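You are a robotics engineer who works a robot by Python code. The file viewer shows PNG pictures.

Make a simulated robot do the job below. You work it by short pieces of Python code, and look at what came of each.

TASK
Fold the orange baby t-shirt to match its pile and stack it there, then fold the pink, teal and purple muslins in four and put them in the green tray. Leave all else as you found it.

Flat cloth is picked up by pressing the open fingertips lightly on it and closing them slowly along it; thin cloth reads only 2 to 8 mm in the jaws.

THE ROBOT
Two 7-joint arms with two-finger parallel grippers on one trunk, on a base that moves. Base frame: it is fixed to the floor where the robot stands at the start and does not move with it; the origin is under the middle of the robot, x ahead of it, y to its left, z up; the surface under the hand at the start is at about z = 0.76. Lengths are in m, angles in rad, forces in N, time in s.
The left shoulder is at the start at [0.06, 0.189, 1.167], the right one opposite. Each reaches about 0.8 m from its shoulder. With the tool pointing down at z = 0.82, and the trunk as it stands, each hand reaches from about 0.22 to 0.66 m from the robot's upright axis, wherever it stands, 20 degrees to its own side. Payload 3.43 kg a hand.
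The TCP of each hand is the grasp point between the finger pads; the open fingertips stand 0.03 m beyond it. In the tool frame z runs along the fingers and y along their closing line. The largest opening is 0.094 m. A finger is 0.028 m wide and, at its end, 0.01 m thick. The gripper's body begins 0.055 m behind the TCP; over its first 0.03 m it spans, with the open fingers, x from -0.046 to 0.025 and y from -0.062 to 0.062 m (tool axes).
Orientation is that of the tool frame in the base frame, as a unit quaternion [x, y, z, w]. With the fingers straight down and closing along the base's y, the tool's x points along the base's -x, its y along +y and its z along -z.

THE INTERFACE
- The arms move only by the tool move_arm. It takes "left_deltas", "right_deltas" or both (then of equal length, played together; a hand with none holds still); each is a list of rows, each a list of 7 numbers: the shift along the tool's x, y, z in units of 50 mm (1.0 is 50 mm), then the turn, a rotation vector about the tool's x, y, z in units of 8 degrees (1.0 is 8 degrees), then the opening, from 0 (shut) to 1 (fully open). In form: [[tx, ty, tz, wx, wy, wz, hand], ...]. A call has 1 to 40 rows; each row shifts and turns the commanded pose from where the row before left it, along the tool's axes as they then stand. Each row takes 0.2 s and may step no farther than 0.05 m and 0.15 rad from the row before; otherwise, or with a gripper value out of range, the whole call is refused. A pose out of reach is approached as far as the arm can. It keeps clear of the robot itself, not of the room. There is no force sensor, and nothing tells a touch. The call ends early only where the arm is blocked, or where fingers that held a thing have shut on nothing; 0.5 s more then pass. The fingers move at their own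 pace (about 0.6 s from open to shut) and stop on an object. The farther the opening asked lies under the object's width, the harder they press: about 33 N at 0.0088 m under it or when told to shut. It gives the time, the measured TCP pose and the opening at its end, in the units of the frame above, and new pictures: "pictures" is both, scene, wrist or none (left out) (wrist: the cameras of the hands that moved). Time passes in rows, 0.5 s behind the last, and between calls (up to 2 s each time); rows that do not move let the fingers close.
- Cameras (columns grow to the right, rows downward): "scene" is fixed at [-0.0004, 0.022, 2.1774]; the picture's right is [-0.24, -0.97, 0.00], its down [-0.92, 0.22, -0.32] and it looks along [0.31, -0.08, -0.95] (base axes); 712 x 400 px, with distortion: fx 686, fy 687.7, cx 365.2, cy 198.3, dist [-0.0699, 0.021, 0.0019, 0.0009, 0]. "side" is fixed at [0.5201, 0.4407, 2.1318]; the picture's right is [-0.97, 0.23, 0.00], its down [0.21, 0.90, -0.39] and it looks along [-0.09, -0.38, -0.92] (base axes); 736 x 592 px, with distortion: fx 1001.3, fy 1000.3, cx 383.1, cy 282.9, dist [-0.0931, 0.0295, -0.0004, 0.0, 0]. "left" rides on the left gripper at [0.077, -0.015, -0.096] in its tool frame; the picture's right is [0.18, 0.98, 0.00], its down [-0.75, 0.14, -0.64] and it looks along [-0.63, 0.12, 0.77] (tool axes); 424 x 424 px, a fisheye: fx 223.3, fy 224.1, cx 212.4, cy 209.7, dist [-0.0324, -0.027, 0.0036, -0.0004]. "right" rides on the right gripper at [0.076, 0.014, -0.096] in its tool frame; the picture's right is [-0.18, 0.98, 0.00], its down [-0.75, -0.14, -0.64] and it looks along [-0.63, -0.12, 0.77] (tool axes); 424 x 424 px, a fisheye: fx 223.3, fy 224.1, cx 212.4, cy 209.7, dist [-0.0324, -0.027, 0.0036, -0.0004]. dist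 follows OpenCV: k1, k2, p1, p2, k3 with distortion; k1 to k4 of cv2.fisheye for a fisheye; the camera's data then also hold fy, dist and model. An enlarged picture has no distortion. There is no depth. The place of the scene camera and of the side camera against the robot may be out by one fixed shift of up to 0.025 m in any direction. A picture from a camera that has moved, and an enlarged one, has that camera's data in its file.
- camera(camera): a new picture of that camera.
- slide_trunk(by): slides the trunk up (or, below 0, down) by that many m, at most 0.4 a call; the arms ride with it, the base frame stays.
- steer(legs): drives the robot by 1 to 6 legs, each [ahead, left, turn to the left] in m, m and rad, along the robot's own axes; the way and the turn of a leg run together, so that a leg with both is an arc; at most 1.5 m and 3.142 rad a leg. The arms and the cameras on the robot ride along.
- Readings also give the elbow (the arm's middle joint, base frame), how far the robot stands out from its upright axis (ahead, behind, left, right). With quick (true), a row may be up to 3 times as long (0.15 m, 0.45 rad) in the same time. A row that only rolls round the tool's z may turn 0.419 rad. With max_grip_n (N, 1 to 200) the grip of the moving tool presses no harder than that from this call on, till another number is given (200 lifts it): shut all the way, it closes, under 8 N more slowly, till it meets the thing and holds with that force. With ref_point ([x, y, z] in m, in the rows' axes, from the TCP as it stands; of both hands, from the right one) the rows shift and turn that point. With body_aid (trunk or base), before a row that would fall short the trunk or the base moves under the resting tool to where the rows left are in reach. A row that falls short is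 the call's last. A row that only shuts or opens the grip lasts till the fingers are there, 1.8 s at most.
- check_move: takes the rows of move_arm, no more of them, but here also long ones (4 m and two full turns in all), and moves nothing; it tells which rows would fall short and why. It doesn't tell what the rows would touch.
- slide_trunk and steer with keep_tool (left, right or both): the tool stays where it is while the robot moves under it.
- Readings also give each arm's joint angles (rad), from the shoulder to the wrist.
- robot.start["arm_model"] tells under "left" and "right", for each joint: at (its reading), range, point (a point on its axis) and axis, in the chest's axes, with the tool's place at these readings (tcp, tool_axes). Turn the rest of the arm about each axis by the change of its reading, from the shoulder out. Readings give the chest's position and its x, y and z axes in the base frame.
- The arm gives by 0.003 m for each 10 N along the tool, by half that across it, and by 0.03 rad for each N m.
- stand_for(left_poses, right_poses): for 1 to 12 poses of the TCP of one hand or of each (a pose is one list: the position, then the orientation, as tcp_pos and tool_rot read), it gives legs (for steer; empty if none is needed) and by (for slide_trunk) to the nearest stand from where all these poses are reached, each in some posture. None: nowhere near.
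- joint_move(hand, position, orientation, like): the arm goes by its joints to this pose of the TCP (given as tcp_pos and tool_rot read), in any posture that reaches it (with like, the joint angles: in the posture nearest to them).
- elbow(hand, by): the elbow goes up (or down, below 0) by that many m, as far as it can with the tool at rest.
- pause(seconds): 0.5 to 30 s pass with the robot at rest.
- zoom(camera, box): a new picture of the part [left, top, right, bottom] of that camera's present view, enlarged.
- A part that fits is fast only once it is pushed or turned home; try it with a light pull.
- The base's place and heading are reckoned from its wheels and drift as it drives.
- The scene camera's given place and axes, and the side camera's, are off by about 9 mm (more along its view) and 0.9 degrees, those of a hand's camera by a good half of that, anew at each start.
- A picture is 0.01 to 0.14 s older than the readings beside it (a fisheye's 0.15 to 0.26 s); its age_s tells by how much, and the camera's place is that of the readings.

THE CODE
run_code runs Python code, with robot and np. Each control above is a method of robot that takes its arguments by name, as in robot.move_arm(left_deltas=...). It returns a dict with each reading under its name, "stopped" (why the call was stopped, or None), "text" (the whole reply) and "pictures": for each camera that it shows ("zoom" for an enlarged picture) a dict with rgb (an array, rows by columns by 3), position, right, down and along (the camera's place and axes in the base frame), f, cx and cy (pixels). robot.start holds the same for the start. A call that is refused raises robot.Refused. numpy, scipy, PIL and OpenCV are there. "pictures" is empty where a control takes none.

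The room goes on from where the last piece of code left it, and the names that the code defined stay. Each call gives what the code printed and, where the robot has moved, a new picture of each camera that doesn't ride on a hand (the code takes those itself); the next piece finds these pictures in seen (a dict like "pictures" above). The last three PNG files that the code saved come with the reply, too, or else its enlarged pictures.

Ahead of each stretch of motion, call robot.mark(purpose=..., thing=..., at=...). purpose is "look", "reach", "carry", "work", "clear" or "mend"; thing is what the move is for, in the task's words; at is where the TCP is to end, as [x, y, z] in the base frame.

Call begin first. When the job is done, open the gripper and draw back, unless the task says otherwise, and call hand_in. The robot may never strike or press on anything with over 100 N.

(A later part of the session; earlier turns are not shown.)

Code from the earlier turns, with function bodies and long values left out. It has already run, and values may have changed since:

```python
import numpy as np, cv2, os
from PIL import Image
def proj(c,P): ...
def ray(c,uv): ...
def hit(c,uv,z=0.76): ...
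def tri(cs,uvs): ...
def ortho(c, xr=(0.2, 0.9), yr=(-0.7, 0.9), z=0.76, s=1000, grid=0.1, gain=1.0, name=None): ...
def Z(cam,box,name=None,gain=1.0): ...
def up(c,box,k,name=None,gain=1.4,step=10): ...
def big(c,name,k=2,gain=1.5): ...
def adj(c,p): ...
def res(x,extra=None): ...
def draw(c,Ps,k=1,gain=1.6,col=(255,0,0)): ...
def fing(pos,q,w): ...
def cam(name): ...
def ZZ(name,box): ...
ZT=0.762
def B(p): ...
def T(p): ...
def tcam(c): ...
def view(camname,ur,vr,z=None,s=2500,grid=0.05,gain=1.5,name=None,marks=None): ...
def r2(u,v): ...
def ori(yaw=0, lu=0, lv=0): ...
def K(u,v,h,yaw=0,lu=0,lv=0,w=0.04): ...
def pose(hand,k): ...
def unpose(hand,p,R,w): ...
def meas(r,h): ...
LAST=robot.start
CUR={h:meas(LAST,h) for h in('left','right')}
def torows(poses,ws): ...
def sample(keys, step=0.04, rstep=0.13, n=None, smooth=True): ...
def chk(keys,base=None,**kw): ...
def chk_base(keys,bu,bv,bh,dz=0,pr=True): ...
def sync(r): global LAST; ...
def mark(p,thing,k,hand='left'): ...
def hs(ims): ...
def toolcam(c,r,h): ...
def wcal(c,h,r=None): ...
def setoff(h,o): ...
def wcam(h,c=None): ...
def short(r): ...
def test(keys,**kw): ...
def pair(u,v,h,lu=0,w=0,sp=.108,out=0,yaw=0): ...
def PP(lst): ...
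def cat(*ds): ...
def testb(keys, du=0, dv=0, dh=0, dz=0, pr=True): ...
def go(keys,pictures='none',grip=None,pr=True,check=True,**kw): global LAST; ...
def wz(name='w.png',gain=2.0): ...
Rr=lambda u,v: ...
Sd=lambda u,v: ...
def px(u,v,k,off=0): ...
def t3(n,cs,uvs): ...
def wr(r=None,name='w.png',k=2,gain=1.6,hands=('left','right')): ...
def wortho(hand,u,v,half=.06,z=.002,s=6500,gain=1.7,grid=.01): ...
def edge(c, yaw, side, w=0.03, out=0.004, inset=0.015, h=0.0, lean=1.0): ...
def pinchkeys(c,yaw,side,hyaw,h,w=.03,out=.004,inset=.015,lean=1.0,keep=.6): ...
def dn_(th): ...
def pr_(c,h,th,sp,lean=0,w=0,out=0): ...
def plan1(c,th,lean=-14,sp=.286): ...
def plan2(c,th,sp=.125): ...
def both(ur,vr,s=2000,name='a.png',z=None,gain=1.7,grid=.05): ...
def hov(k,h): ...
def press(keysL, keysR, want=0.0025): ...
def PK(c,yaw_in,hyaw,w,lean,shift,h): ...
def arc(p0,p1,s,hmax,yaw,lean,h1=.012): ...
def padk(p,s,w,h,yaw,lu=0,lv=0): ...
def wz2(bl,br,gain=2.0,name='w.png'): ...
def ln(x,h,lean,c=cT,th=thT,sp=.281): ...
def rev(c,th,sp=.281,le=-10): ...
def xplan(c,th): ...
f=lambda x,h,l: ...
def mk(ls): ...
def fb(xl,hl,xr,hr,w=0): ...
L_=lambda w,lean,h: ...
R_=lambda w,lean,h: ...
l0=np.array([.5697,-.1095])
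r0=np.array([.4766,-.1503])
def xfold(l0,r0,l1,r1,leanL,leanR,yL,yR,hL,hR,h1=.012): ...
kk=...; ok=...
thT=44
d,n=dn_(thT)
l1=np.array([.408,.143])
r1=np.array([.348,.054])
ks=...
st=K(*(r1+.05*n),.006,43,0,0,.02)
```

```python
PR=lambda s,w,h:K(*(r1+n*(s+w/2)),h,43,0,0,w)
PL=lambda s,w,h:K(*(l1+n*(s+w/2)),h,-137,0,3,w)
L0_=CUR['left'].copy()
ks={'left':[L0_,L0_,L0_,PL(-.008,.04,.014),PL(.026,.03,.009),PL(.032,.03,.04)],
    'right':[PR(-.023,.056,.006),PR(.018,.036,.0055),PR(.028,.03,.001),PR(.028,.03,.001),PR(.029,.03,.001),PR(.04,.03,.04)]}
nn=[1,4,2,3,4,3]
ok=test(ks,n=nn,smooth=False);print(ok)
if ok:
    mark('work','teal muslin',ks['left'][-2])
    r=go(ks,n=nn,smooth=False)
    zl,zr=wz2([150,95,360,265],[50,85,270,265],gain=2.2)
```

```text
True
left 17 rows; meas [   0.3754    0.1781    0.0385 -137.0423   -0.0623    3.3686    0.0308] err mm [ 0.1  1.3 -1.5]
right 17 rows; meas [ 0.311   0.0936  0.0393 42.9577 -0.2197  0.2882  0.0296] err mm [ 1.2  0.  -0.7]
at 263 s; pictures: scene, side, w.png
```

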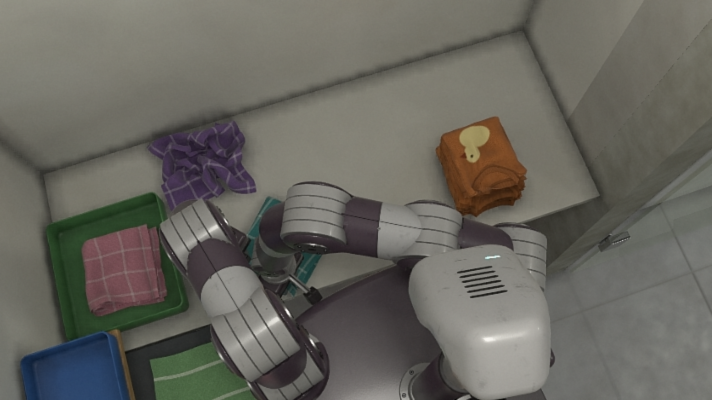

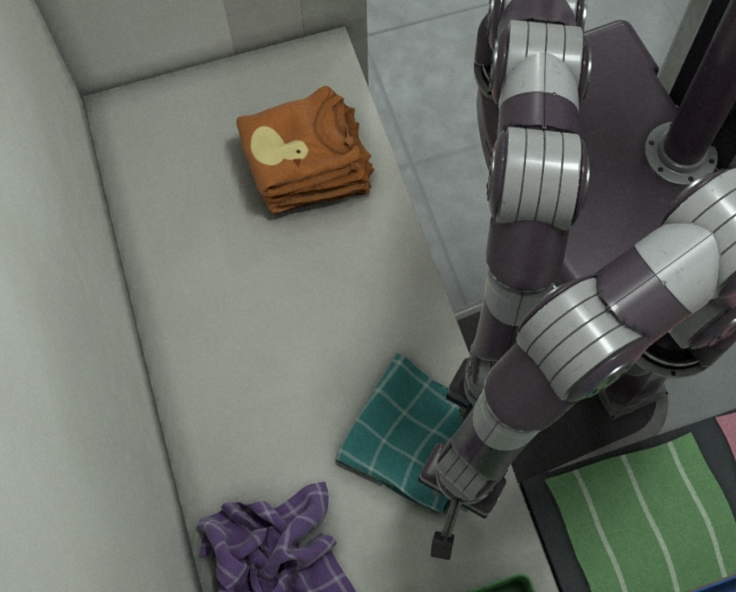

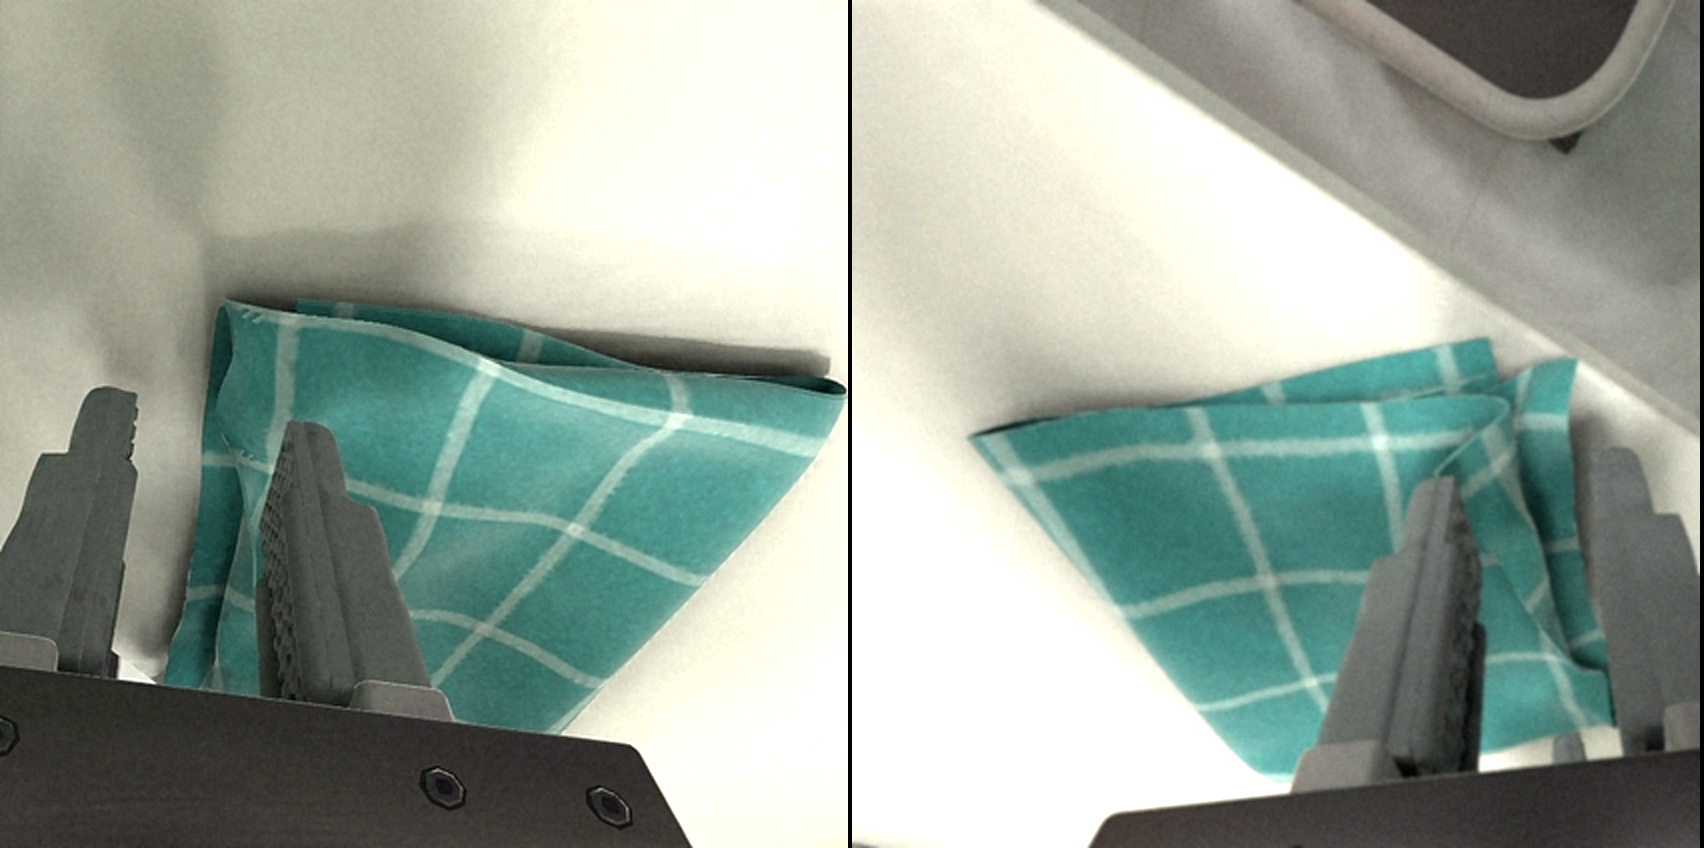

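```python
zl,zr=wz2([150,130,300,280],[160,130,280,250],gain=2.4)
Image.fromarray(hs([ortho(wcam('left'),(.26,.54),(-.08,.22),ZT+.004,2800,.02,2.2),wortho('right',.325,.07,.05,z=.005,s=7800,gain=2.3)])).save('b.png')
both((.26,.54),(-.08,.22),s=2800,grid=.02,gain=2.2)
```

```text
at 263 s; pictures: w.png, b.png, a.png
```

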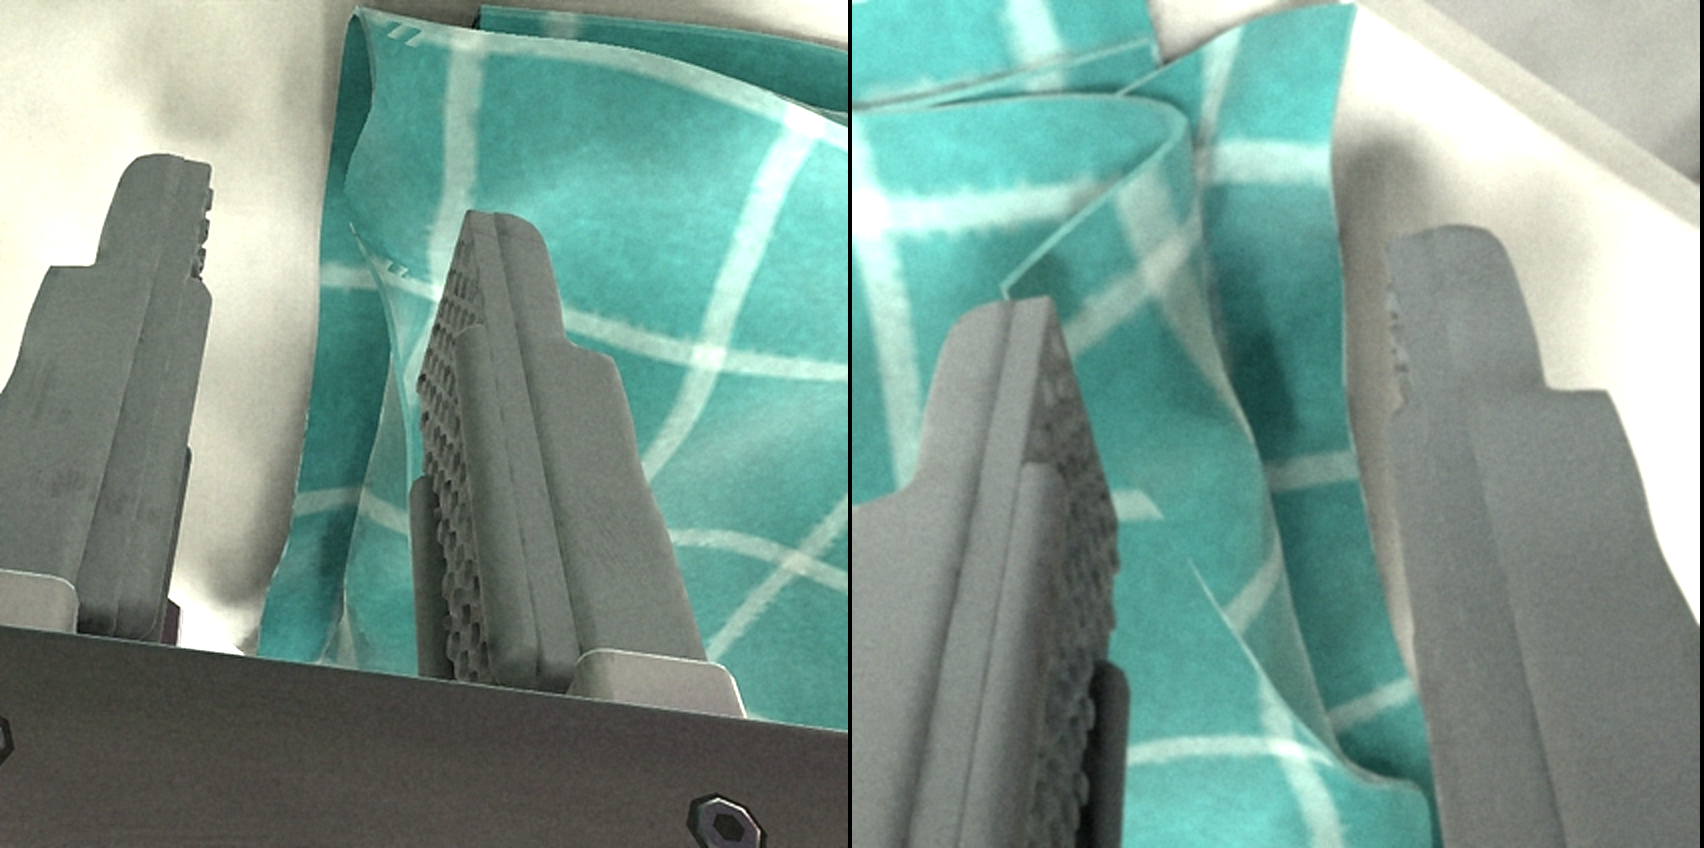

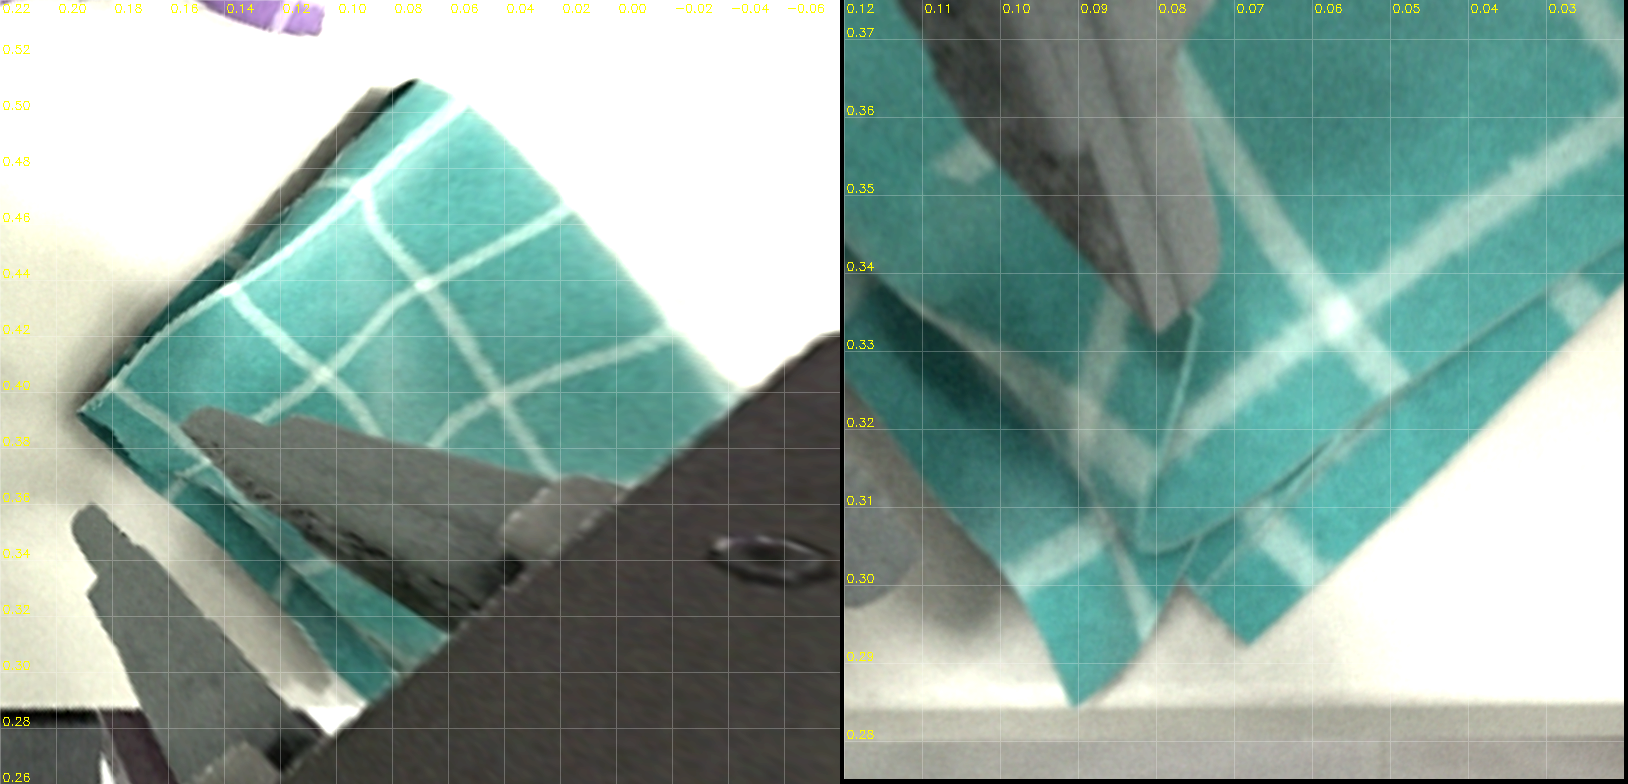

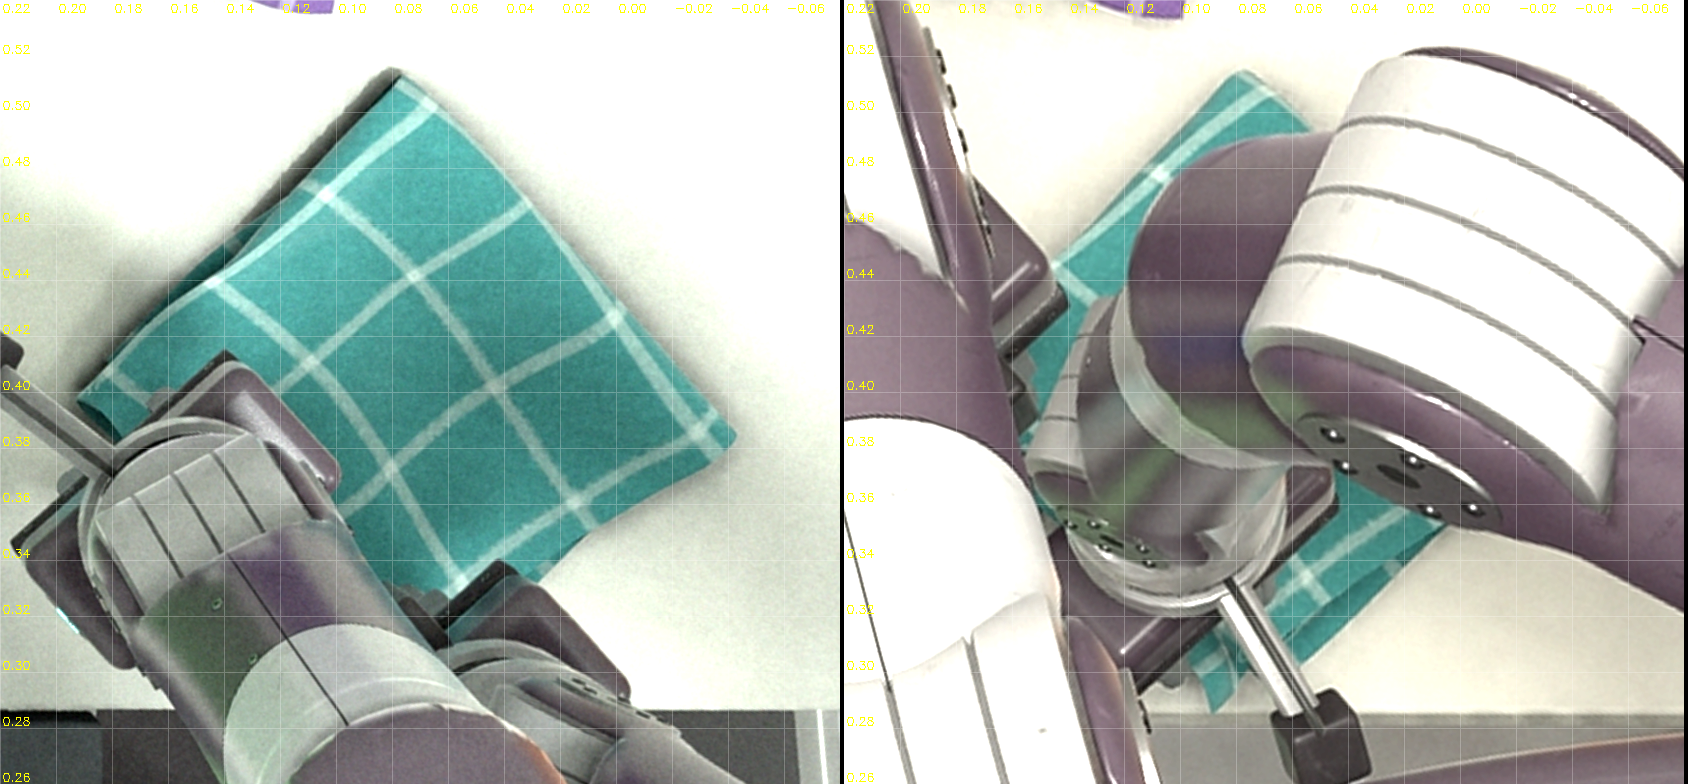

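```python
P0=np.array([.318,.094])
I_=lambda w,lean,h,s0=-.036:PK(P0,132,42,w,lean,s0+w/2,h)
ks={'right':[I_(.008,6,.042),I_(.006,7,.0028),I_(.034,3.5,.003),I_(.066,0,.0022),I_(.066,0,.04)]}
nn=[3,3,3,4,2]
ok=test(ks,n=nn,smooth=False);print(ok)
if ok:
    mark('mend','teal muslin',ks['right'][-2],'right')
    r=go(ks,n=nn,smooth=False)
    zl,zr=wz2([150,130,300,280],[120,100,290,270],gain=2.4)
```

```text
True
right 15 rows; meas [ 0.3207  0.0918  0.039  41.98    0.     -0.      0.0659] err mm [ 0.7  0.1 -1. ]
at 266 s; pictures: scene, side, w.png
```

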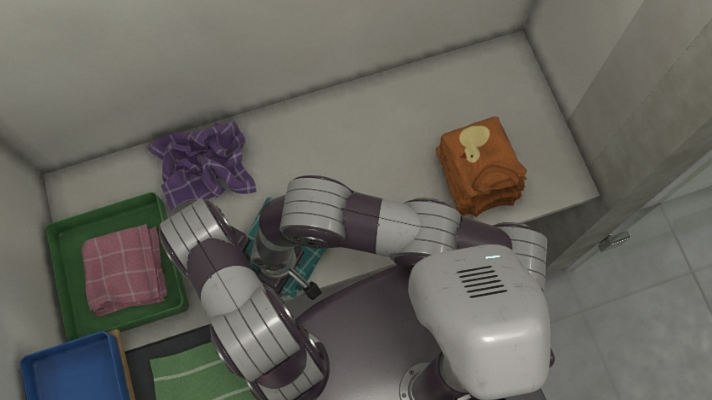

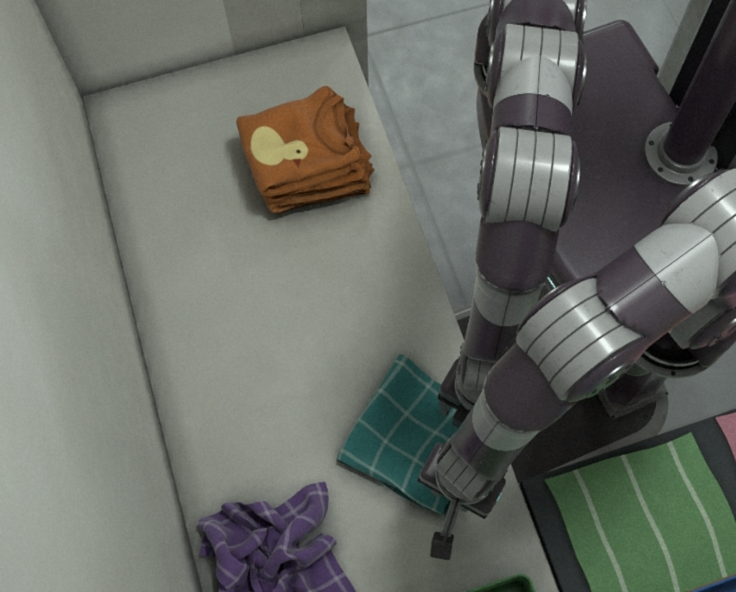

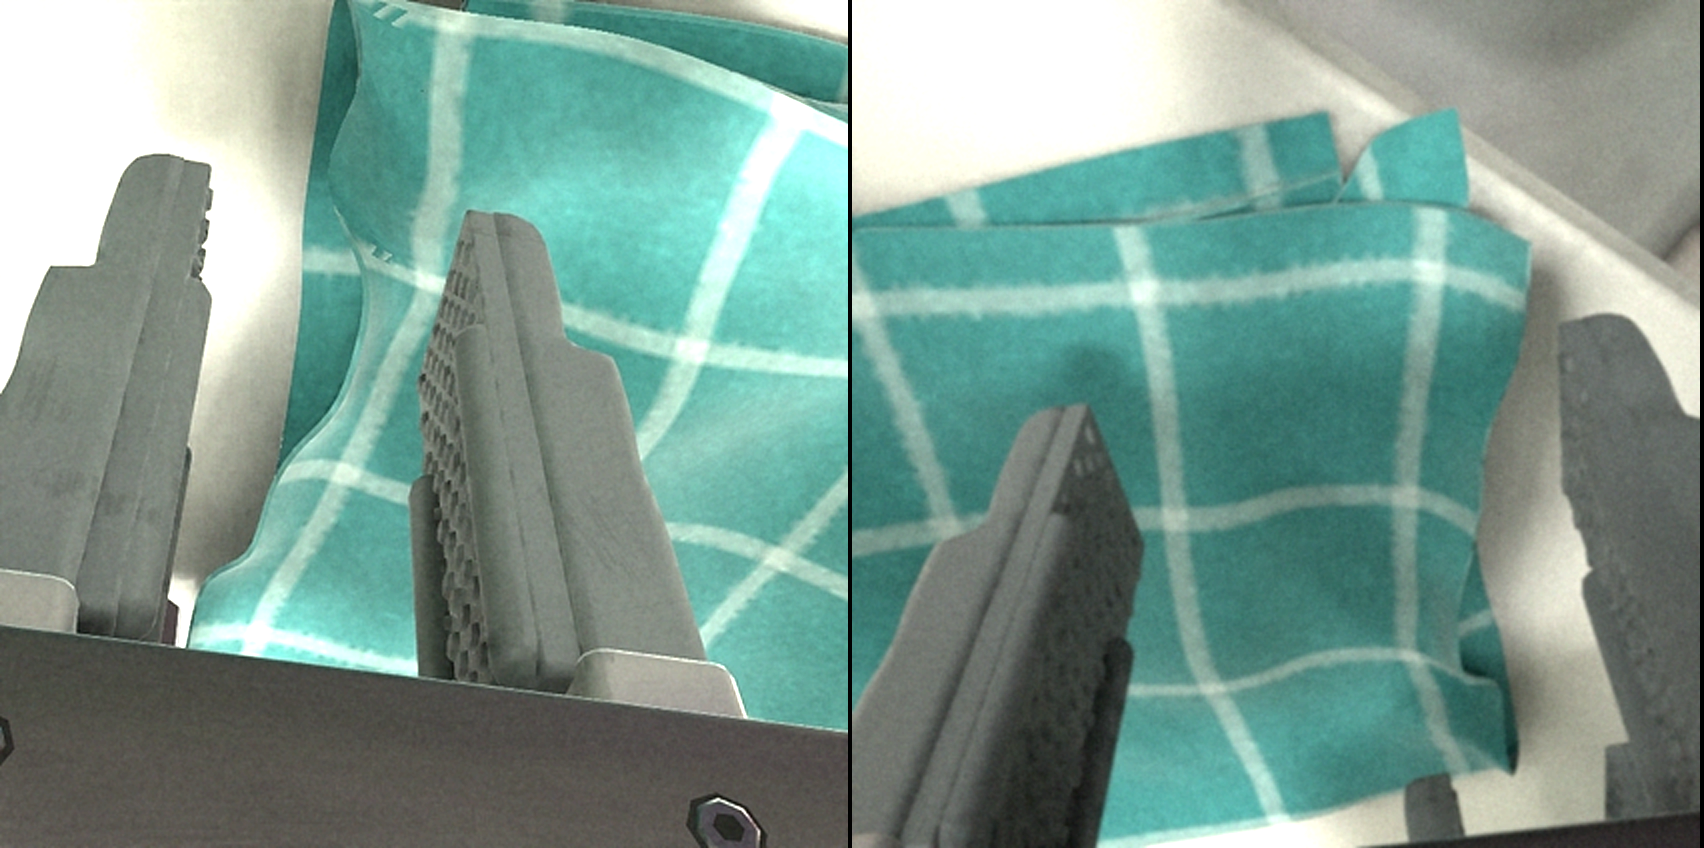

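```python
cf=np.array([.4465,.019])
kl=[K(.385,.175,.075,-120,0,2,.034),K(.42,.14,.11,-60,0,0,.036),K(.44,.07,.09,10,0,0,.036),PK(cf,133,43,.036,3.5,.014,.05),PK(cf,133,43,.036,3.5,.014,.026)]
kr=[K(.335,.03,.08,45,0,0,.05),K(.39,-.11,.14,60,0,0,.036),K(.43,-.19,.16,72,0,0,.032),K(.44,-.21,.16,75,0,0,.032),K(.44,-.21,.16,75,0,0,.032)]
ks={'left':kl,'right':kr}
if test(ks,rstep=.145):
    mark('reach','teal muslin',kl[-1])
    r=go(ks,rstep=.145)
    print(LAST['left_joint angles'],LAST['right_joint angles'])
    Image.fromarray(hs([wortho('left',.44,.025,.07,z=.008,s=5000),big(Z('left',[130,110,290,250]),None,1.6,2)])).save('w.png')
    im,_=view('side',(.26,.54),(-.08,.22),s=2800,gain=2.0,name='b.png',grid=.02,z=ZT+.006)
```

```text
left 27 rows; meas [ 0.4373  0.0308  0.025  42.853   2.5171 -2.4109  0.0371] err mm [ 0.4  1.5 -1. ]
right 27 rows; meas [ 0.4403 -0.2092  0.1598 74.6605 -0.1594  0.0289  0.0331] err mm [ 0.3  0.8 -0.2]
[-0.365, 0.494, 1.094, 1.243, -0.082, 0.367, 1.101] [-0.08, 0.559, 0.042, 2.314, -0.003, 0.223, -1.131]
at 273 s; pictures: scene, side, w.png, b.png
```

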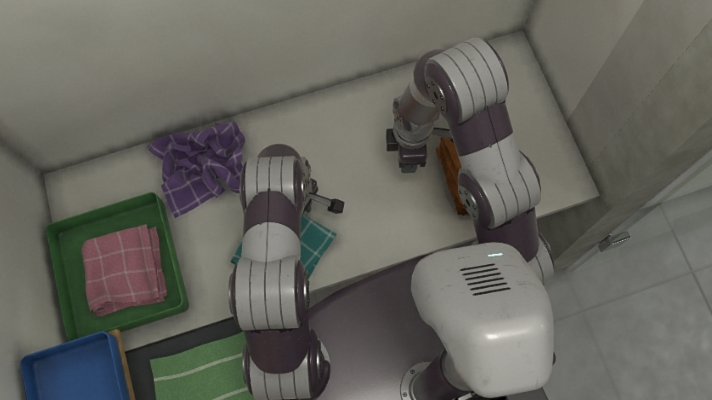

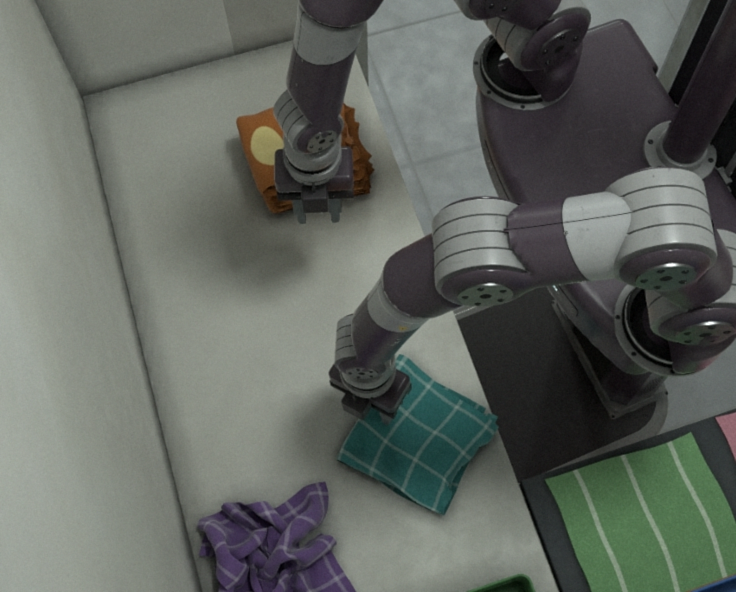

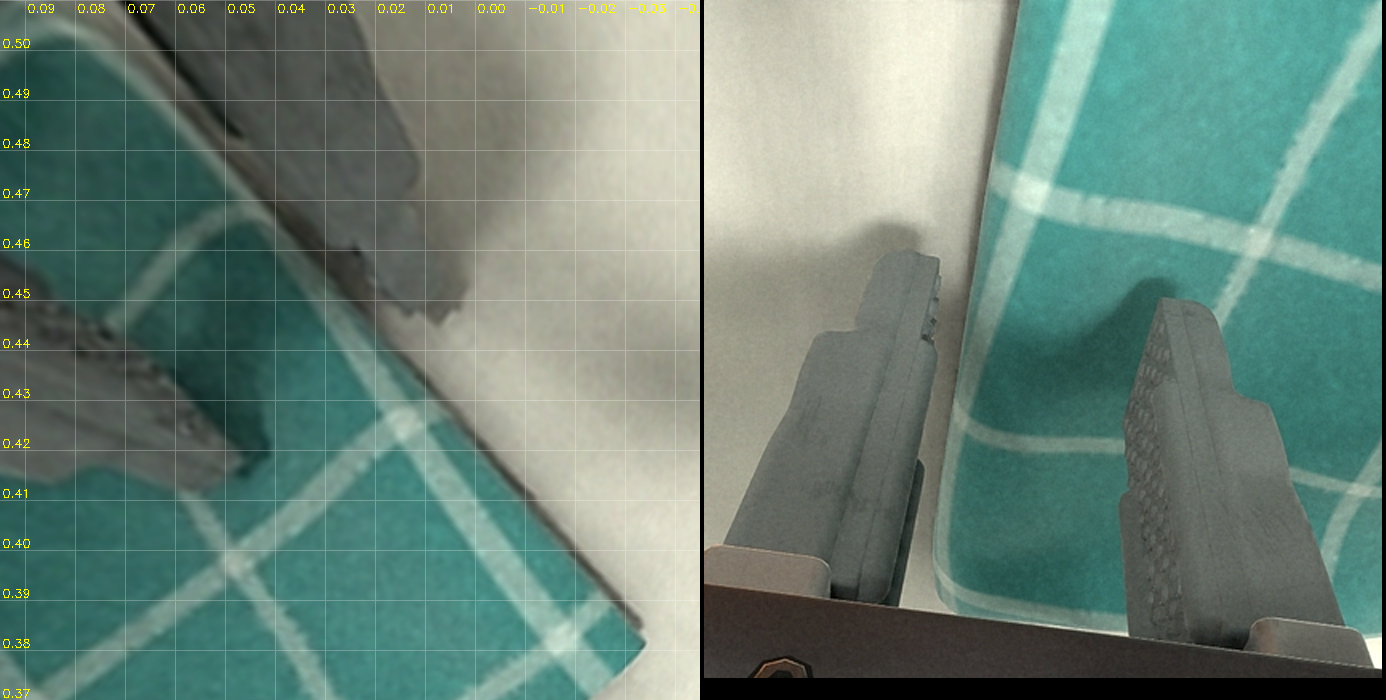

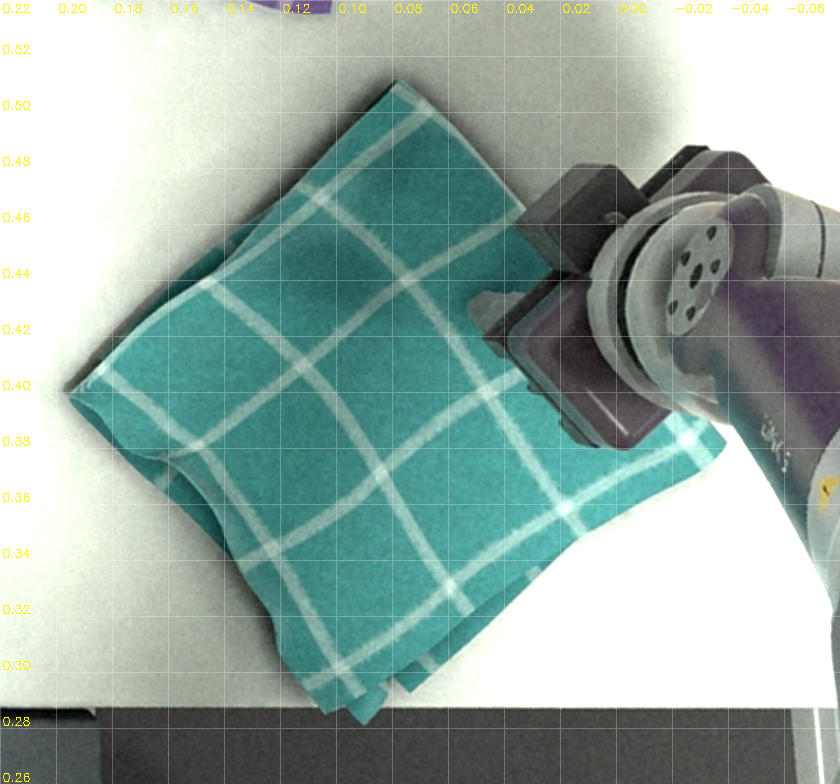

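```python
cf=np.array([.444,.0215])
mark('reach','teal muslin',PK(cf,133,43,0,7,.029,.002))
r=go({'left':[PK(cf,133,43,.037,4.8,.0145,.002),PK(cf,133,43,.024,6,.021,.0024),PK(cf,133,43,.013,7.5,.0265,.0028),PK(cf,133,43,0,8,.030,.003)]},n=[3,2,2,3],smooth=False)
print(r['left_grip_width'])
Image.fromarray(hs([big(Z('left',[130,110,290,250]),None,1.6,2),big(cam('left'),None,1.6,1.6)])).save('w.png')
im,_=view('side',(.26,.54),(-.08,.22),s=2800,gain=2.0,name='b.png',grid=.02,z=ZT+.006)
```

```text
left 10 rows; meas [ 0.4256  0.0442  0.0048 42.69    5.3246 -5.7     0.0039] err mm [2.  0.7 1.8]
0.0039
at 276 s; pictures: scene, side, w.png, b.png
```

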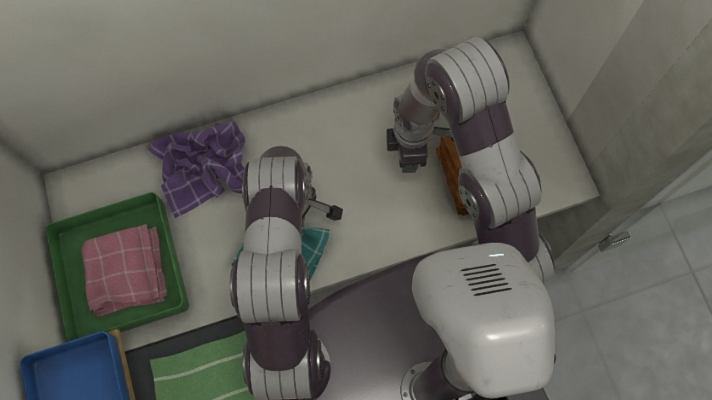

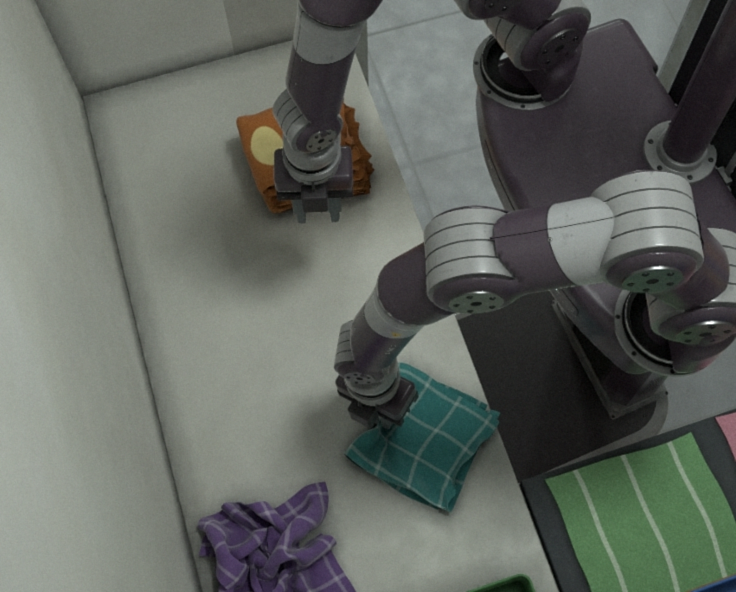

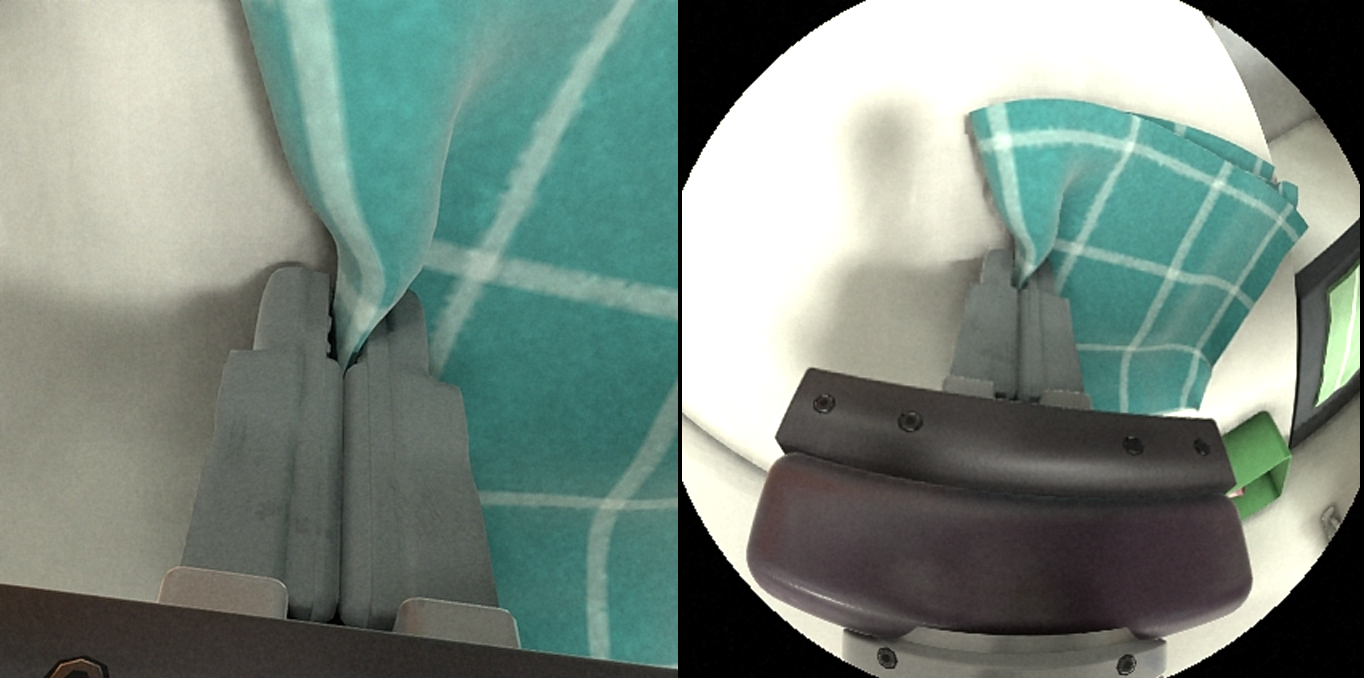

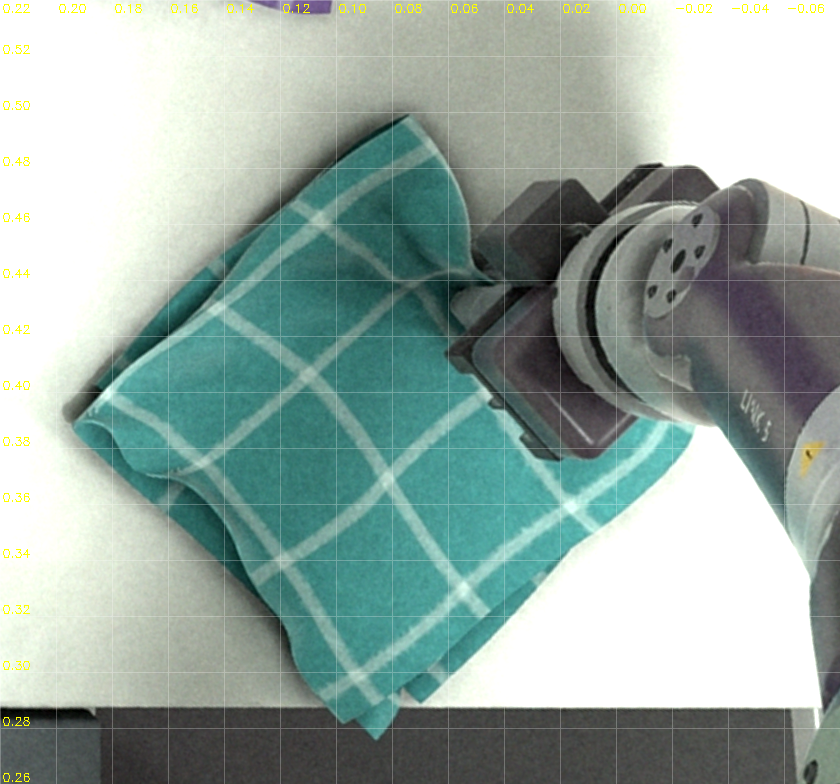

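```python
d,n=dn_(43)
p0=np.array([.4236,.0435])
kl=[K(*(p0+.010*n),.04,43,4,-4,0),K(*(p0+.04*n),.11,40,1,-1,0),K(.395,.115,.18,28,0,0,0),K(.435,.19,.205,8,0,0,0),K(.453,.25,.195,0,0,-1,0),
    K(.453,.30,.175,0,0,-4,0),K(.453,.375,.142,0,0,-8,0),K(.453,.43,.096,0,0,-12,0),K(.453,.457,.063,0,0,-13,0)]
mark('carry','teal muslin',K(.453,.473,.032,0))
r=go({'left':kl},step=.03,pictures='wrist')
print(r['left_grip_width'])
Image.fromarray(hs([big(cam('left'),None,2,1.6),ortho(wcam('left'),(.31,.61),(.28,.58),ZT+.02,2800,.02,1.7)])).save('w.png')
Image.fromarray(big(Z('scene',[30,160,250,350]),None,1.6,1.8)).save('d.png')
```

```text
left 24 rows; meas [  0.4543   0.4587   0.061   -0.1257  -0.2533 -12.8599   0.0035] err mm [ 1.3  1.7 -2. ]
0.0035
at 281 s; pictures: scene, side, w.png, d.png
```

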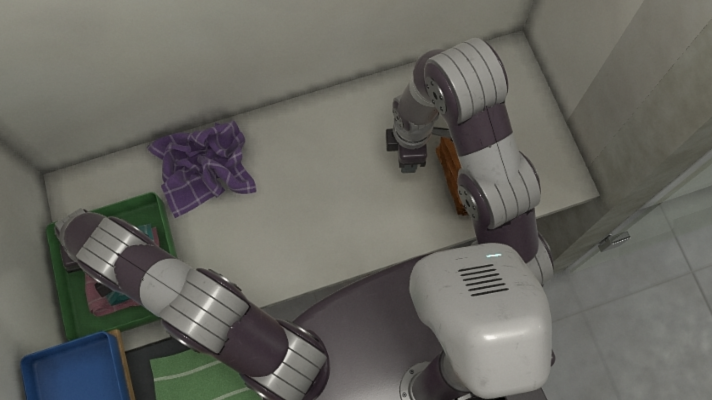

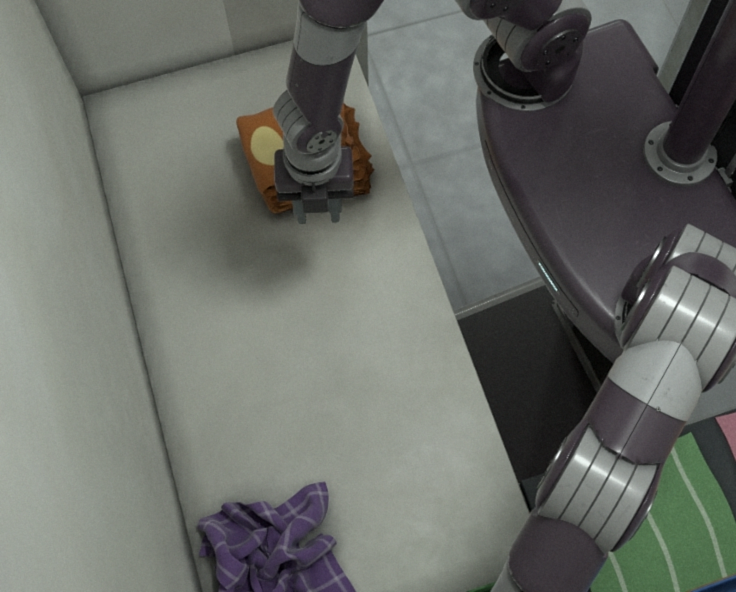

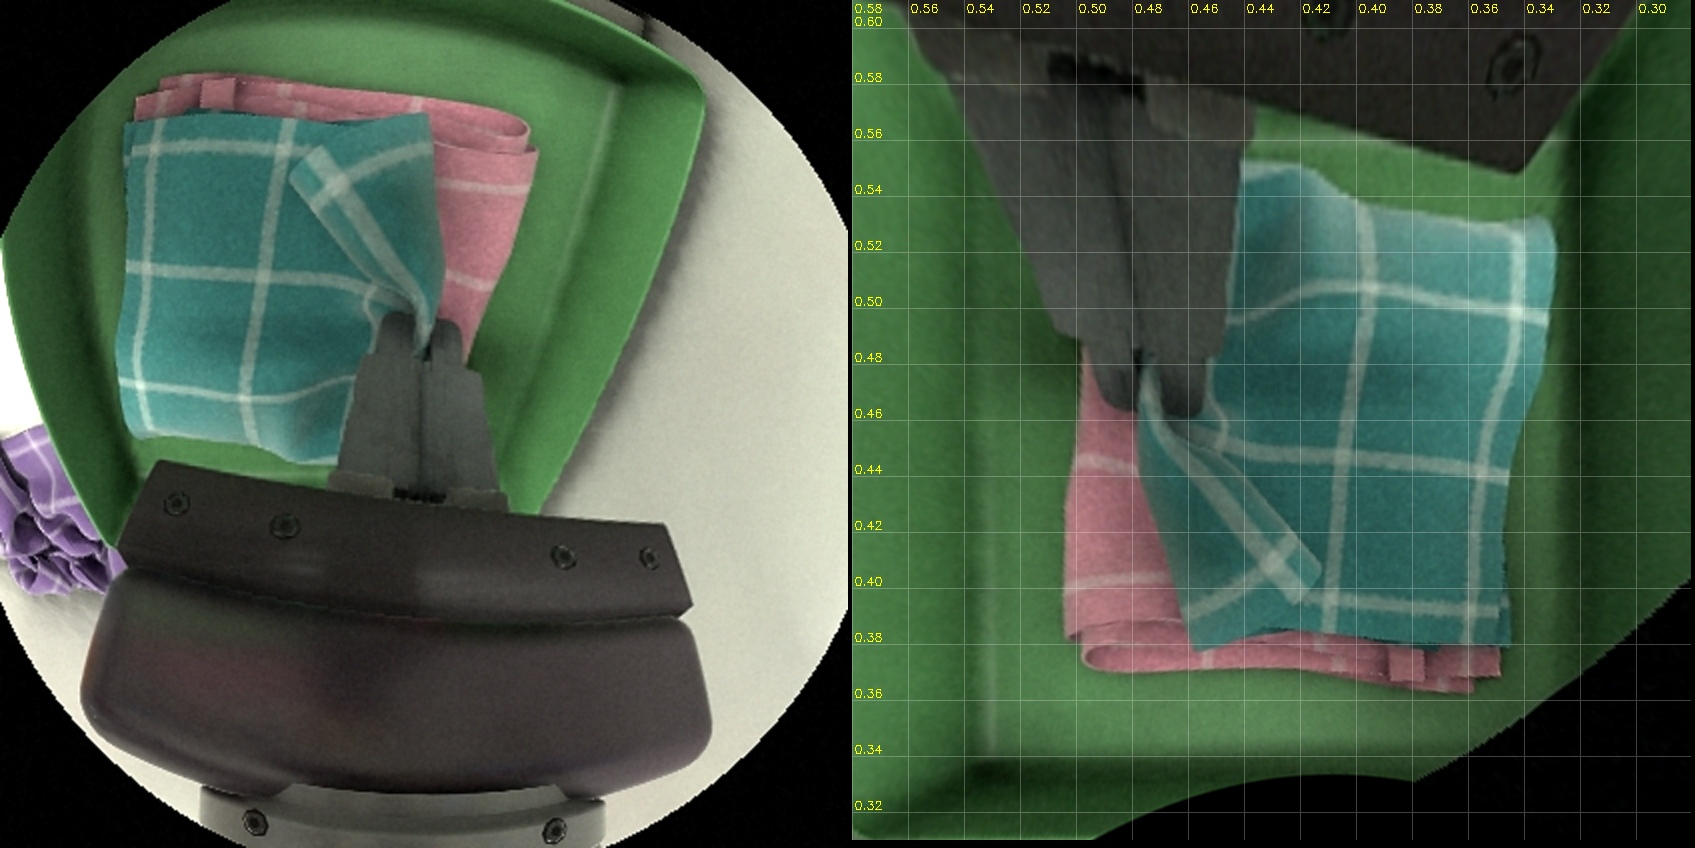

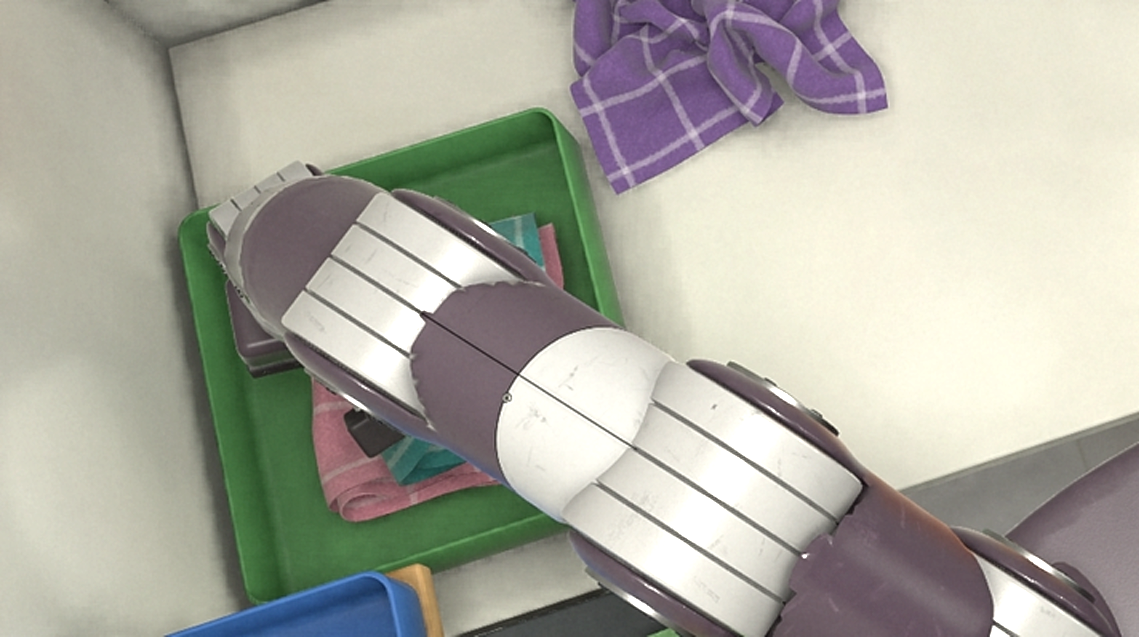

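```python
Image.fromarray(hs([big(Z('left',[55,20,165,130]),None,2,2.0),big(Z('left',[130,30,290,190]),None,2,2.0)])).save('w.png')
Image.fromarray(hs([big(Z('scene',[120,215,180,275]),None,1.3,2.2),big(Z('scene',[80,275,150,335]),None,1.3,2.2)])).save('d.png')
```

```text
at 281 s; pictures: w.png, d.png
```

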